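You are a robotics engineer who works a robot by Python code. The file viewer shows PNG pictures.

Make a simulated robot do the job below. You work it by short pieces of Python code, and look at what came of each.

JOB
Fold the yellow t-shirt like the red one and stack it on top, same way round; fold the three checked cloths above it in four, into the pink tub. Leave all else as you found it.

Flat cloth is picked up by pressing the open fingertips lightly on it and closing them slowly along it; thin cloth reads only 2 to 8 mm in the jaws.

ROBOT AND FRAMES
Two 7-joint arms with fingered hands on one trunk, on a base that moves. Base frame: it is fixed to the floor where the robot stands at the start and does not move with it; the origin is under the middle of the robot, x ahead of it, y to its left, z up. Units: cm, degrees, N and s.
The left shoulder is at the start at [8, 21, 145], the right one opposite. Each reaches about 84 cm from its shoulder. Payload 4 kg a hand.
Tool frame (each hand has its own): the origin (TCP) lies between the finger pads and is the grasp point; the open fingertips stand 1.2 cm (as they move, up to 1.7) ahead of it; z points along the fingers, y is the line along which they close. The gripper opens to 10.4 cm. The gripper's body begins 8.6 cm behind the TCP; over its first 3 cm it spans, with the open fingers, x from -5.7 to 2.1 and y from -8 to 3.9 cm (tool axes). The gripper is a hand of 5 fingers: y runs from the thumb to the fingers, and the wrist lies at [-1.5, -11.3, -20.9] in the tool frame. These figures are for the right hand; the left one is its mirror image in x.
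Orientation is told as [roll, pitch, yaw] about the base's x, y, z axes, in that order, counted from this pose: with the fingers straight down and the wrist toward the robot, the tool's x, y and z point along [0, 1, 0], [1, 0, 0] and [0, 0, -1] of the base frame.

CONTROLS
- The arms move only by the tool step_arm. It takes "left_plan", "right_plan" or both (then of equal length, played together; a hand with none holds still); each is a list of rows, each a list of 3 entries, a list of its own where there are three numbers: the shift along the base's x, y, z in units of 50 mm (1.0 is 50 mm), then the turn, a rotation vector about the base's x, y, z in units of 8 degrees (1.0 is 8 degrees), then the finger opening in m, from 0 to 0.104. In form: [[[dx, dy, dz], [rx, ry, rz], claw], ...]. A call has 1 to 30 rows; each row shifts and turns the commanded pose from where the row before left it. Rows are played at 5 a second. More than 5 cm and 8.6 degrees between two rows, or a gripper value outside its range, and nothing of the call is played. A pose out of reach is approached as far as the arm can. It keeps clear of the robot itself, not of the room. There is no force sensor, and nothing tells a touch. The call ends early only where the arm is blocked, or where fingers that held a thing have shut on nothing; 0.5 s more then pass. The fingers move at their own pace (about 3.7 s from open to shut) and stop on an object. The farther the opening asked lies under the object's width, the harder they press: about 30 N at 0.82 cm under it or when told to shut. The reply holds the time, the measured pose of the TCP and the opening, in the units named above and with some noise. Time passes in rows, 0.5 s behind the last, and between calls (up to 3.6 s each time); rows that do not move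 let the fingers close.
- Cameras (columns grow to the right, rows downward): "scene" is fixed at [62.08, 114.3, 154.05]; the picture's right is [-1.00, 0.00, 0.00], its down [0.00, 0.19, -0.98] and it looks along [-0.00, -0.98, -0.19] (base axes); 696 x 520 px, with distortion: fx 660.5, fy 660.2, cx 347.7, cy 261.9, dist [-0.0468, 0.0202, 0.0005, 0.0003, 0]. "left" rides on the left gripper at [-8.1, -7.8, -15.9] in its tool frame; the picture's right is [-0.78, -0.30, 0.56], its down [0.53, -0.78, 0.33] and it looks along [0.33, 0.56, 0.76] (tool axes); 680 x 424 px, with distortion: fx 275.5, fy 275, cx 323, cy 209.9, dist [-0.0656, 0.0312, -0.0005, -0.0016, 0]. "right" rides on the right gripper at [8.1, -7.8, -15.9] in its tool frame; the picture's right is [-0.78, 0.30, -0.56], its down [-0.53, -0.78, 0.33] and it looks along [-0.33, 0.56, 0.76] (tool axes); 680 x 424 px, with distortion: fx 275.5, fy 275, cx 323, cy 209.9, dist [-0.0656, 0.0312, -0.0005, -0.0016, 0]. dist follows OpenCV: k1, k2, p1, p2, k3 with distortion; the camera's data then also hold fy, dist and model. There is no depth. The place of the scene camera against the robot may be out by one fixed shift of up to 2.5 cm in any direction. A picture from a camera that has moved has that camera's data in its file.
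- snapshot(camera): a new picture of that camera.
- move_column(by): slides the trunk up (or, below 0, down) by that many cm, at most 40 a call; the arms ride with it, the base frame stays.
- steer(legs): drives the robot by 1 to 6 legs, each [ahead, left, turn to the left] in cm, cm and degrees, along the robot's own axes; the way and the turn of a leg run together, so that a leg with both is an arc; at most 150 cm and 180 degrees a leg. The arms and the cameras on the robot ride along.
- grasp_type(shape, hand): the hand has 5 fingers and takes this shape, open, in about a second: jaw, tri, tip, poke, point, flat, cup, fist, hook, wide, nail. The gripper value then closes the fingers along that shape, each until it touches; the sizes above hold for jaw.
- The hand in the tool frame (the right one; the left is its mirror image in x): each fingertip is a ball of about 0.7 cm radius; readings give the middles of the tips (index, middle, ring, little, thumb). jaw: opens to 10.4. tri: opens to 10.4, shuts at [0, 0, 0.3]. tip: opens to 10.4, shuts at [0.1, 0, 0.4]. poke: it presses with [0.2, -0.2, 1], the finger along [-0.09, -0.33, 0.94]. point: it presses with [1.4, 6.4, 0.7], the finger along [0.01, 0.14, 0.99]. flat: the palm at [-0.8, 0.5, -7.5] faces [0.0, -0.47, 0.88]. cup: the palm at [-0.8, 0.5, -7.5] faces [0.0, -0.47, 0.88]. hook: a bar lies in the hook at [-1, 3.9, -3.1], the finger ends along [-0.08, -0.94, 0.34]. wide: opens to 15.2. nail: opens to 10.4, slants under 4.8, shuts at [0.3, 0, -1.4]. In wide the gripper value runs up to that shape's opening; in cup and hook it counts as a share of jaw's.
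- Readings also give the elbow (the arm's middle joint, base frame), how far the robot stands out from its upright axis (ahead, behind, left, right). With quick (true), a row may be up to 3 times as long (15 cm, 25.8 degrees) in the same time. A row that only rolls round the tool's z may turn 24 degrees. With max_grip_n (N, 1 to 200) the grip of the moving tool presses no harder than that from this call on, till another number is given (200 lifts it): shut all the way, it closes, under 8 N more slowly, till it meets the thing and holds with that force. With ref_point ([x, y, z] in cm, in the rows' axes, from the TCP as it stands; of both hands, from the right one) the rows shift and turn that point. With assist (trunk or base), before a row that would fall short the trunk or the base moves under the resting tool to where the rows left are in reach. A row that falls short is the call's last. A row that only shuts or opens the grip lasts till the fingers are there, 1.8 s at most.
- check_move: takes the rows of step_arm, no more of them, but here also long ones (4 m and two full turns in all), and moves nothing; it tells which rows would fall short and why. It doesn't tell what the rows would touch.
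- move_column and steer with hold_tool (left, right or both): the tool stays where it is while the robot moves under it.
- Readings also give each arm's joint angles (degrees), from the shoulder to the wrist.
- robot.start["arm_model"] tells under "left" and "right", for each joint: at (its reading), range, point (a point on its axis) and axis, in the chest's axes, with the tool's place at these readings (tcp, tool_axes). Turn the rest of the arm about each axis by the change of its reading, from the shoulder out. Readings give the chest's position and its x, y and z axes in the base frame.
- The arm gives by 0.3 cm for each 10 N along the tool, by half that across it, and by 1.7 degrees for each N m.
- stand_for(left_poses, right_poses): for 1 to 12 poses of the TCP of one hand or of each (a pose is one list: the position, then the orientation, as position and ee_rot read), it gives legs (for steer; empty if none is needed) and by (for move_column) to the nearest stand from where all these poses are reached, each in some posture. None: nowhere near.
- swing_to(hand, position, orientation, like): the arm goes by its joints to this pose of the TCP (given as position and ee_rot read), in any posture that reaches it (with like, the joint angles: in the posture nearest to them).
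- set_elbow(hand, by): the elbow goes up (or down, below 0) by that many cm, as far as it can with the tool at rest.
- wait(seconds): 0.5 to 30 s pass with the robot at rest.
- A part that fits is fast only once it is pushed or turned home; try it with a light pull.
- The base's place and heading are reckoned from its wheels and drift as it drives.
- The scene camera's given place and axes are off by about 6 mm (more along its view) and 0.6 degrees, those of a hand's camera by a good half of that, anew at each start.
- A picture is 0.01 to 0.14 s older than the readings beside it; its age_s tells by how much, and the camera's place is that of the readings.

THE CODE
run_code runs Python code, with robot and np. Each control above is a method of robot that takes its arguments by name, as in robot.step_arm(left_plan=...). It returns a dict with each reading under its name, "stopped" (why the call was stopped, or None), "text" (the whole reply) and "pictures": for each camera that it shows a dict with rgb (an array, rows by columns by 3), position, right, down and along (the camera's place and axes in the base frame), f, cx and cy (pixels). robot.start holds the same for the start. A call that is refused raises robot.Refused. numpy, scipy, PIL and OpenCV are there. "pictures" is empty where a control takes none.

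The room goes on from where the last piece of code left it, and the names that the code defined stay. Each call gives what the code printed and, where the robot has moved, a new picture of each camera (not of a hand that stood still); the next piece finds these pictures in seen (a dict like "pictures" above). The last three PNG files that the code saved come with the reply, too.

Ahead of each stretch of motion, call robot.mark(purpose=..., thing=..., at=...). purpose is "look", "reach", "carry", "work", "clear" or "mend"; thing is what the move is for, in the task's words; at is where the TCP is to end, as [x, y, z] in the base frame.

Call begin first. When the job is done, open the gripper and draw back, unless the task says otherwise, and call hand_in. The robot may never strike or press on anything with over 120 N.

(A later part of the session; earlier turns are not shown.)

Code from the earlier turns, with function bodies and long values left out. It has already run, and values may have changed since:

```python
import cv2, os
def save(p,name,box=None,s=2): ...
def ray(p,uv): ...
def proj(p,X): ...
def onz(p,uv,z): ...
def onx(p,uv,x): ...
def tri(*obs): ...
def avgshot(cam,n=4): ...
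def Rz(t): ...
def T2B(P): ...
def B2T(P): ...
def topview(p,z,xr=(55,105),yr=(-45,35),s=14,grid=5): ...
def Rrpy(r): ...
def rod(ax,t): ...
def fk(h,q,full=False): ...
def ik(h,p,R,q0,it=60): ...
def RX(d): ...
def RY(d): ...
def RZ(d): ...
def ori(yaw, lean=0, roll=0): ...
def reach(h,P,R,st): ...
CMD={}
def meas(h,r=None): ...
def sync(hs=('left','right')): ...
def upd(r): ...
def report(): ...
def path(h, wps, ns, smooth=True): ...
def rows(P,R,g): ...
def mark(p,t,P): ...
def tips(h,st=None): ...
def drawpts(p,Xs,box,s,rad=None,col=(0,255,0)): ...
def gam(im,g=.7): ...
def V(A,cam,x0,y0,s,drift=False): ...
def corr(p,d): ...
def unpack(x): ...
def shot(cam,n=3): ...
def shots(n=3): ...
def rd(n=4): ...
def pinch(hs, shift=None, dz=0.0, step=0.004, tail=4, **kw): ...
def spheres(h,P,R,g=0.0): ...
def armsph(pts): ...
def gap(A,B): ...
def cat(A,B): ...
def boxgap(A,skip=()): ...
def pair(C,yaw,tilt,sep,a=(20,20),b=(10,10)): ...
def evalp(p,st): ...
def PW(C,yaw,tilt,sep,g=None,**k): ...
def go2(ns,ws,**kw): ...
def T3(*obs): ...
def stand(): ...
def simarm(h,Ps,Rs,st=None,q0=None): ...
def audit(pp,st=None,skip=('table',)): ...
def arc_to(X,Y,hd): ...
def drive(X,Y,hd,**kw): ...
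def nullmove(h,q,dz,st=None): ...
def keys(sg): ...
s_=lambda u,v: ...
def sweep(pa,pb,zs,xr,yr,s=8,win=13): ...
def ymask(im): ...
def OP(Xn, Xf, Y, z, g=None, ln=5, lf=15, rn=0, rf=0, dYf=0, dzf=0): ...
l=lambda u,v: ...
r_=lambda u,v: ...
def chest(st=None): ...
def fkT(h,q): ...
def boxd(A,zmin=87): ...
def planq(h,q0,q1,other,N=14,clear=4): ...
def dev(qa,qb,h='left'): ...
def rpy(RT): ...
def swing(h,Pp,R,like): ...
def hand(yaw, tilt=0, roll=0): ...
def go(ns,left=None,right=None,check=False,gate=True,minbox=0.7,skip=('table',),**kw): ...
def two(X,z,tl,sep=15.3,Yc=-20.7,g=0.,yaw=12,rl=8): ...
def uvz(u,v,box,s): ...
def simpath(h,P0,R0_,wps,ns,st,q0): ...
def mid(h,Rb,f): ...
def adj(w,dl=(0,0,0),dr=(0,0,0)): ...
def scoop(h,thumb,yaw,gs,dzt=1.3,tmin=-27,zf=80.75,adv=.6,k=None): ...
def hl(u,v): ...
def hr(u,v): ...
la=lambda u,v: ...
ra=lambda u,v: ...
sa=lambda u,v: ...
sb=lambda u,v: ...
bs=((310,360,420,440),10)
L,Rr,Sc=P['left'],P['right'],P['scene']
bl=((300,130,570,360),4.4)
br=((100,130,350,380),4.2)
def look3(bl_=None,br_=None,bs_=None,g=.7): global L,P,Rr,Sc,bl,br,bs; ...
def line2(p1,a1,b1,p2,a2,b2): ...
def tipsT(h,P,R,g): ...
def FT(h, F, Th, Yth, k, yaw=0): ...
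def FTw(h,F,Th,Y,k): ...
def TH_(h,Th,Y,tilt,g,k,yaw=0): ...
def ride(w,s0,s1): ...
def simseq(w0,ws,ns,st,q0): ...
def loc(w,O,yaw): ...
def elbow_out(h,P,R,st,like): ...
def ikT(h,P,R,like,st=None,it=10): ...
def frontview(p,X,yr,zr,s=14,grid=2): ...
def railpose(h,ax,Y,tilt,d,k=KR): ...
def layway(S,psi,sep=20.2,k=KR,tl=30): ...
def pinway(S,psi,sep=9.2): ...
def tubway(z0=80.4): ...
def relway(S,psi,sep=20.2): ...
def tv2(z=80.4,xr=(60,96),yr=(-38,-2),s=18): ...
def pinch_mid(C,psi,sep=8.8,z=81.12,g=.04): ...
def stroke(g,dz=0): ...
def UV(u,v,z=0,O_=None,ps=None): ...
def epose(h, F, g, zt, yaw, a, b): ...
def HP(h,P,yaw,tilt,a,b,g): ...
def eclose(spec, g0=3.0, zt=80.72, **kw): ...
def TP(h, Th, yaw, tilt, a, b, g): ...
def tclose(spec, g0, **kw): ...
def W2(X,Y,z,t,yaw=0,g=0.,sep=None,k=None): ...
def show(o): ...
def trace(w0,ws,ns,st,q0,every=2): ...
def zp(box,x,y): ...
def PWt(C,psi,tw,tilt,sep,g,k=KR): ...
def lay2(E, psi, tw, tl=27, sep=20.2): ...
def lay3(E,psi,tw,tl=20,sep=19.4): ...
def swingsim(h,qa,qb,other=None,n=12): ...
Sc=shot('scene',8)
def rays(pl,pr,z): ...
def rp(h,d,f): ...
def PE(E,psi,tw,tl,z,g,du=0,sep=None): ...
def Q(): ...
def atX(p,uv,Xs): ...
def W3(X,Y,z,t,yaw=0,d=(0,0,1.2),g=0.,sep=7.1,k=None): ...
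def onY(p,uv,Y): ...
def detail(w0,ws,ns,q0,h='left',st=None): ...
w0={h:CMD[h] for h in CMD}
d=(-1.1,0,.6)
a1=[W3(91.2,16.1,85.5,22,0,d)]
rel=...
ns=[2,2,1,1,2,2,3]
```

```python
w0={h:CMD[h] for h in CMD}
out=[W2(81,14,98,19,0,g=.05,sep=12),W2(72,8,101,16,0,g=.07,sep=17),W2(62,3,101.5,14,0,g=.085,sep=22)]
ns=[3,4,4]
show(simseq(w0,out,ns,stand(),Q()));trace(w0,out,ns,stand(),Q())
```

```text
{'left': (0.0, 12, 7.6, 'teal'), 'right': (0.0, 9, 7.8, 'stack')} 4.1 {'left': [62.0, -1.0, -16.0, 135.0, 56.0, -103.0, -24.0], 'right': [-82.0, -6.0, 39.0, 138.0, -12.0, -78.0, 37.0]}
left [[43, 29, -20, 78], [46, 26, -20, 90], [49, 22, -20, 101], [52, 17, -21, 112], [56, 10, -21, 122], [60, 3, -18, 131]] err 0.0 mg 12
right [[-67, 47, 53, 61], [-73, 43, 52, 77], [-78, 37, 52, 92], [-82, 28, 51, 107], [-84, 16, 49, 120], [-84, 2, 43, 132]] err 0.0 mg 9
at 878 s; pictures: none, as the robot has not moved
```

```python
out=[W2(81,14,98,23,0,g=.05,sep=12),W2(72.5,7.5,100,28,0,g=.07,sep=17),W2(63,2,100,34,0,g=.085,sep=22)]
o=simseq(w0,out,ns,stand(),Q());show(o)
if min(o[0][h][1] for h in o[0])>15:
    mark('clear','green checked cloth',(63,2,100))
    r=go2(ns,out)
    look3(((0,0,680,424),1.8),((0,0,680,424),1.8),((140,390,400,520),4.5),g=.75)
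```

```text
{'left': (0.0, 16, 7.7, 'teal'), 'right': (0.0, 14, 7.8, 'stack')} 4.1 {'left': [59.0, -22.0, -5.0, 131.0, 71.0, -86.0, -56.0], 'right': [-77.0, -29.0, 20.0, 133.0, -43.0, -49.0, 65.0]}
at 878 s; pictures: none, as the robot has not moved
```

```python
out=[W2(81,14,98,23,0,g=.05,sep=12),W2(73.5,7.5,100.5,27,0,g=.07,sep=17),W2(65.5,1,101,31,0,g=.085,sep=22)]
o=simseq(w0,out,ns,stand(),Q());show(o)
mark('clear','green checked cloth',(65.5,1,101))
r=go2(ns,out)
look3(((0,0,680,424),1.8),((0,0,680,424),1.8),((140,390,400,520),4.5),g=.75)
```

```text
{'left': (0.0, 15, 7.7, 'teal'), 'right': (0.0, 13, 7.8, 'stack')} 4.1 {'left': [56.0, -16.0, -12.0, 132.0, 62.0, -82.0, -45.0], 'right': [-76.0, -24.0, 31.0, 134.0, -25.0, -49.0, 50.0]}
t 881.2 stopped None base [27.1 -8.8] 0.3 chest z 124.14
left [ 65.47  11.91 100.9 ] err [-0.03 -0.09 -0.1 ] [-0.   0.3 -0. ] w 8.35 elbow [29.  4. 96.] q [ 55. -16. -10. 132.  63. -82. -45.]
right [ 65.37 -10.09 100.96] err [-0.13 -0.09 -0.04] [ 0.3  0.2 -0. ] w 8.5 elbow [ 32. -44.  98.] q [-83. -26.  35. 134. -26. -51.  54.]
at 881 s; pictures: scene, right, left, l.png, r.png, s.png
```

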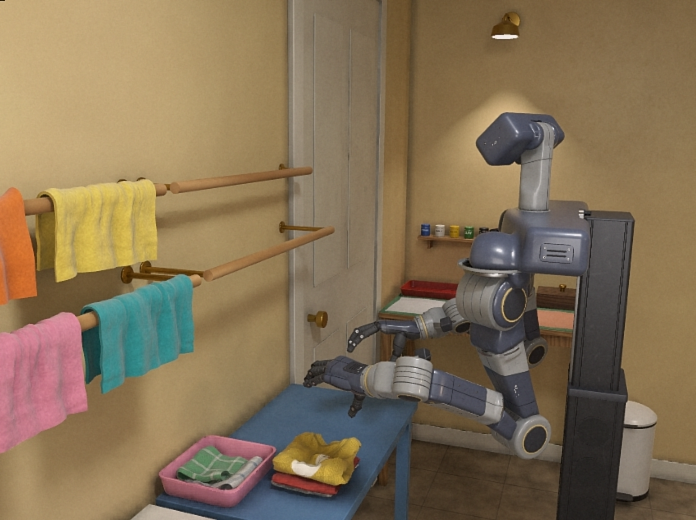

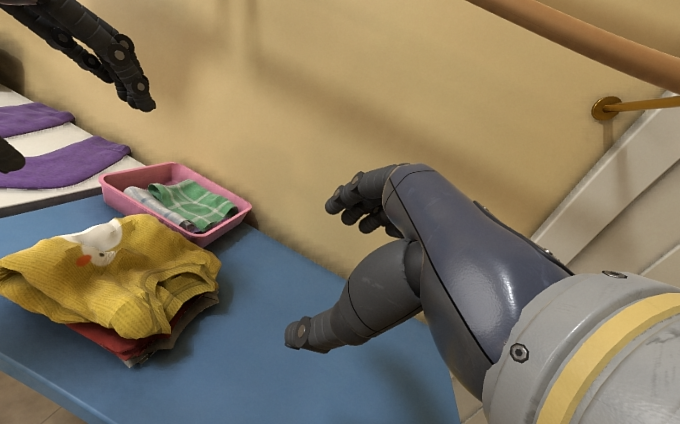

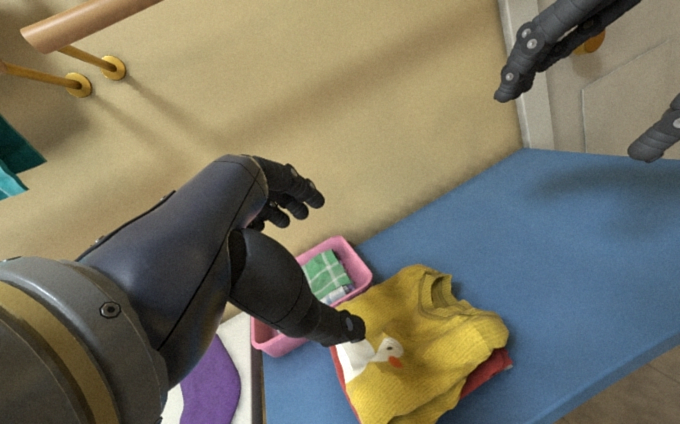

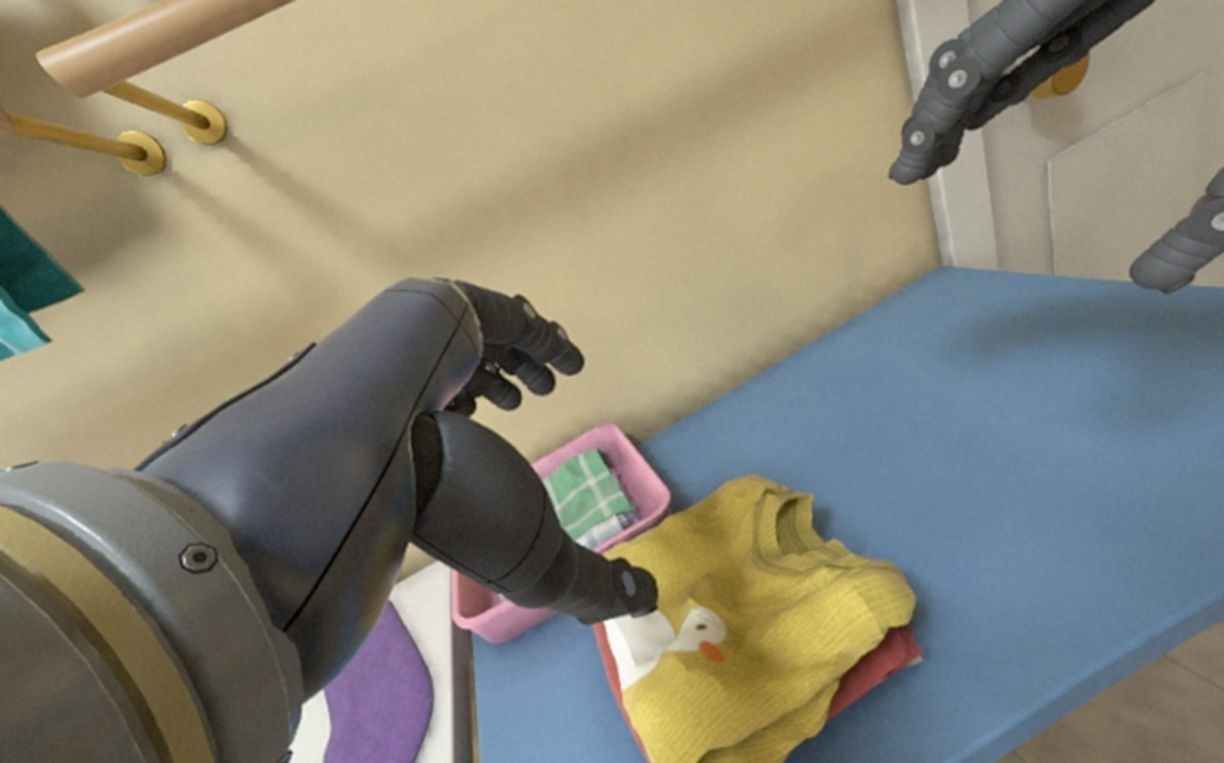

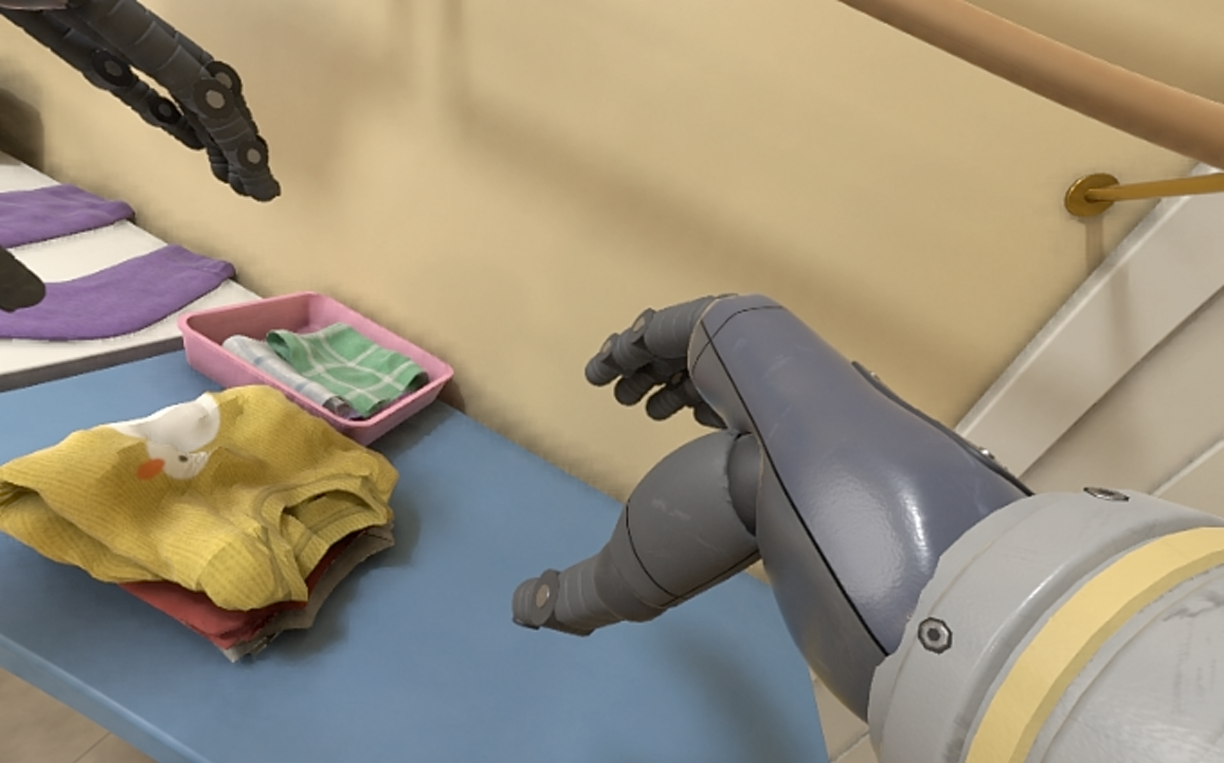

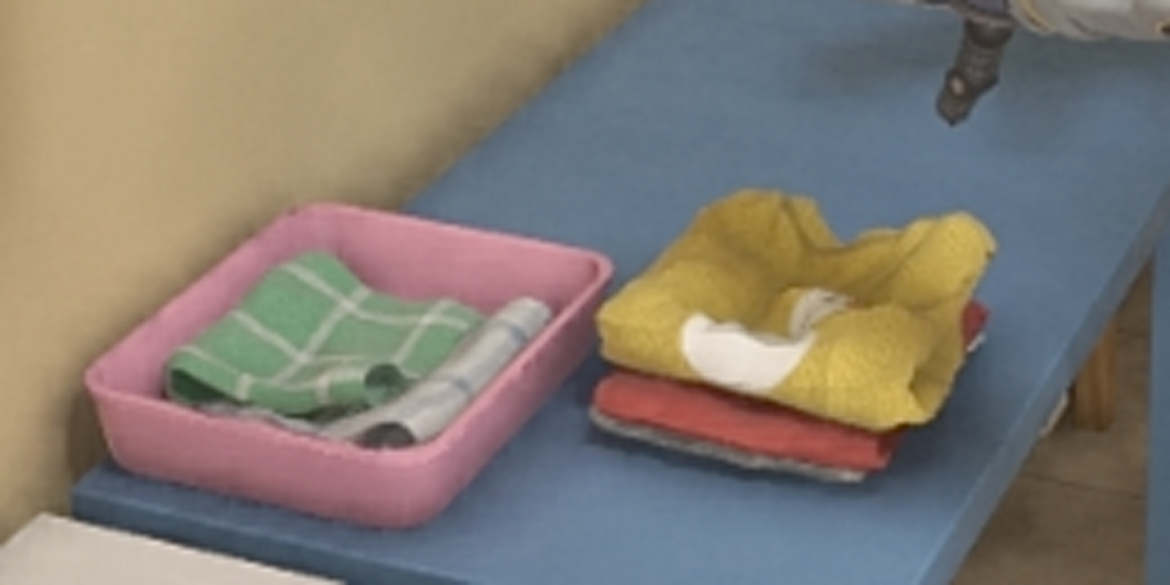

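```python
s0=robot.start['pictures']['scene']['rgb'];s1=Sc['rgb']
a=np.hstack([s0[150:520,0:430],s1[150:520,0:430].astype(np.uint8)])
save(a,'cmp.png',None,1.8)
dd=np.abs(cv2.GaussianBlur(s0.astype(np.float32),(0,0),1)-cv2.GaussianBlur(s1.astype(np.float32),(0,0),1)).max(2)
save(np.clip(dd*4,0,255).astype(np.uint8),'diff.png',None,1.5)
b=np.vstack([s0[400:520,140:420],s1[400:520,140:420].astype(np.uint8)]);save(gam(b,.8),'cmp2.png',None,4)
```

```text
at 881 s; pictures: cmp.png, diff.png, cmp2.png
```

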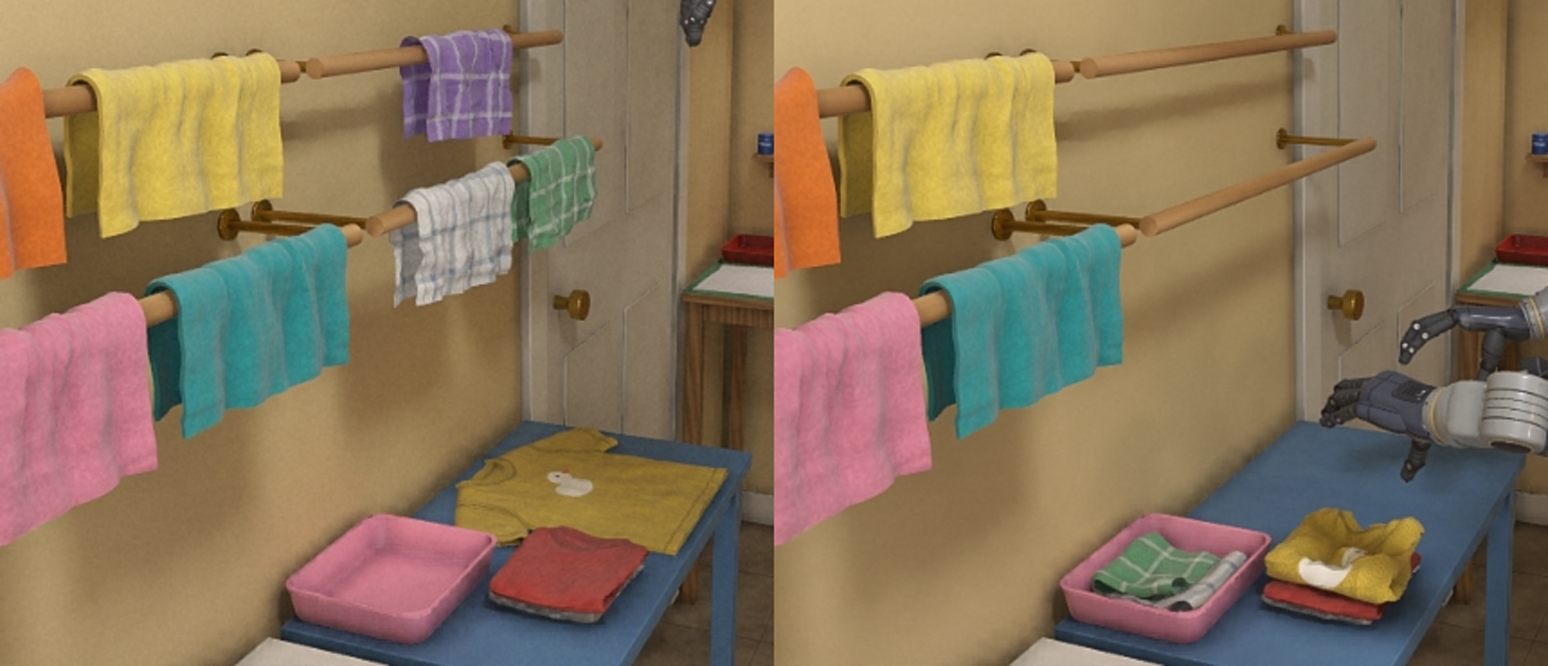

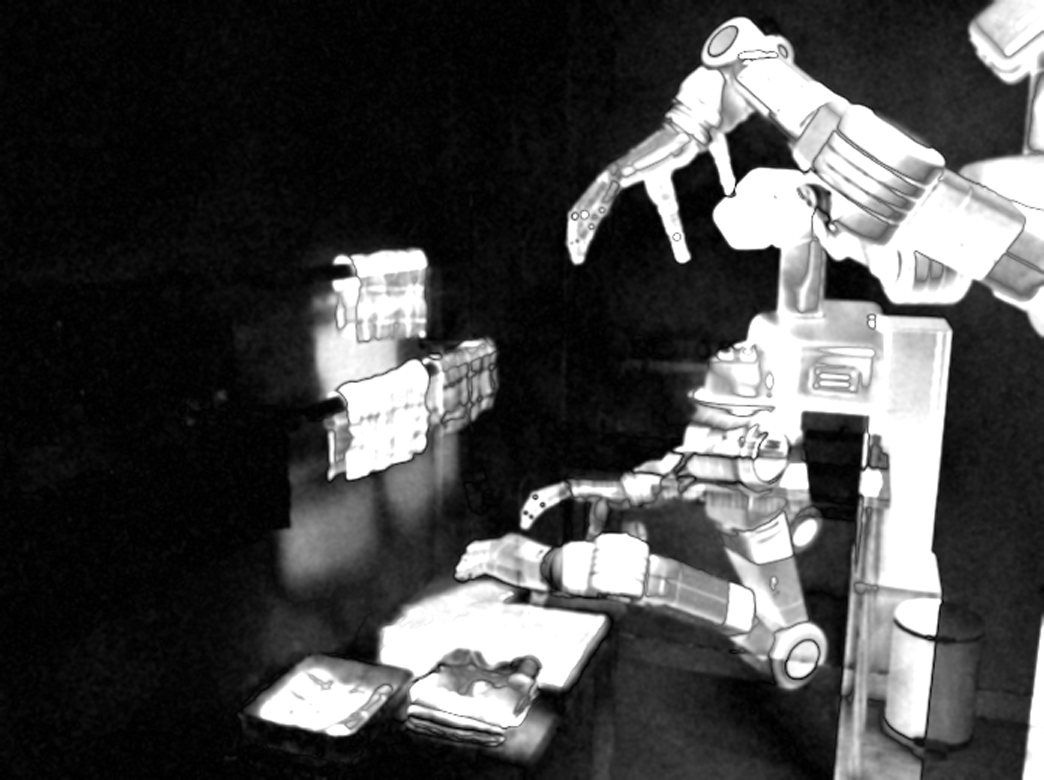

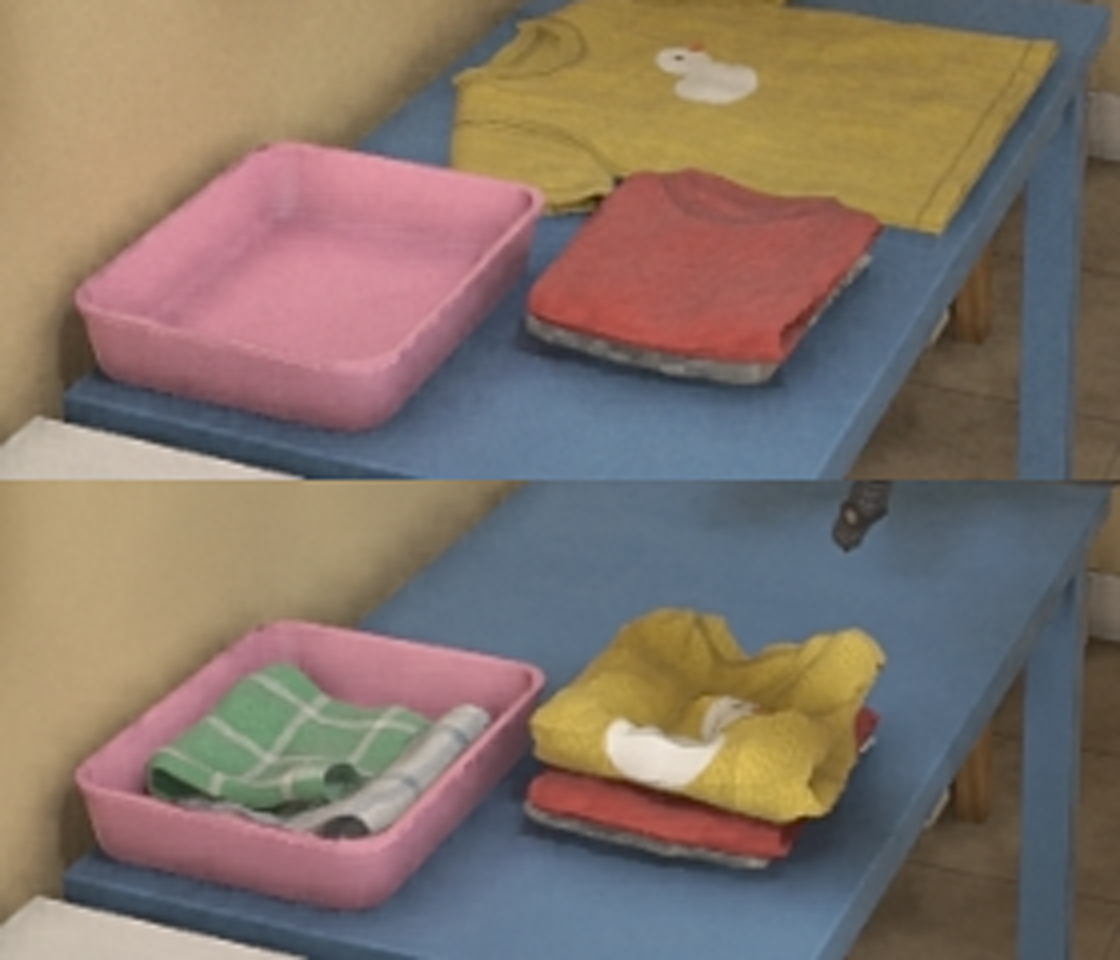

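Request:
hand_in()

```text
Handed in.
```

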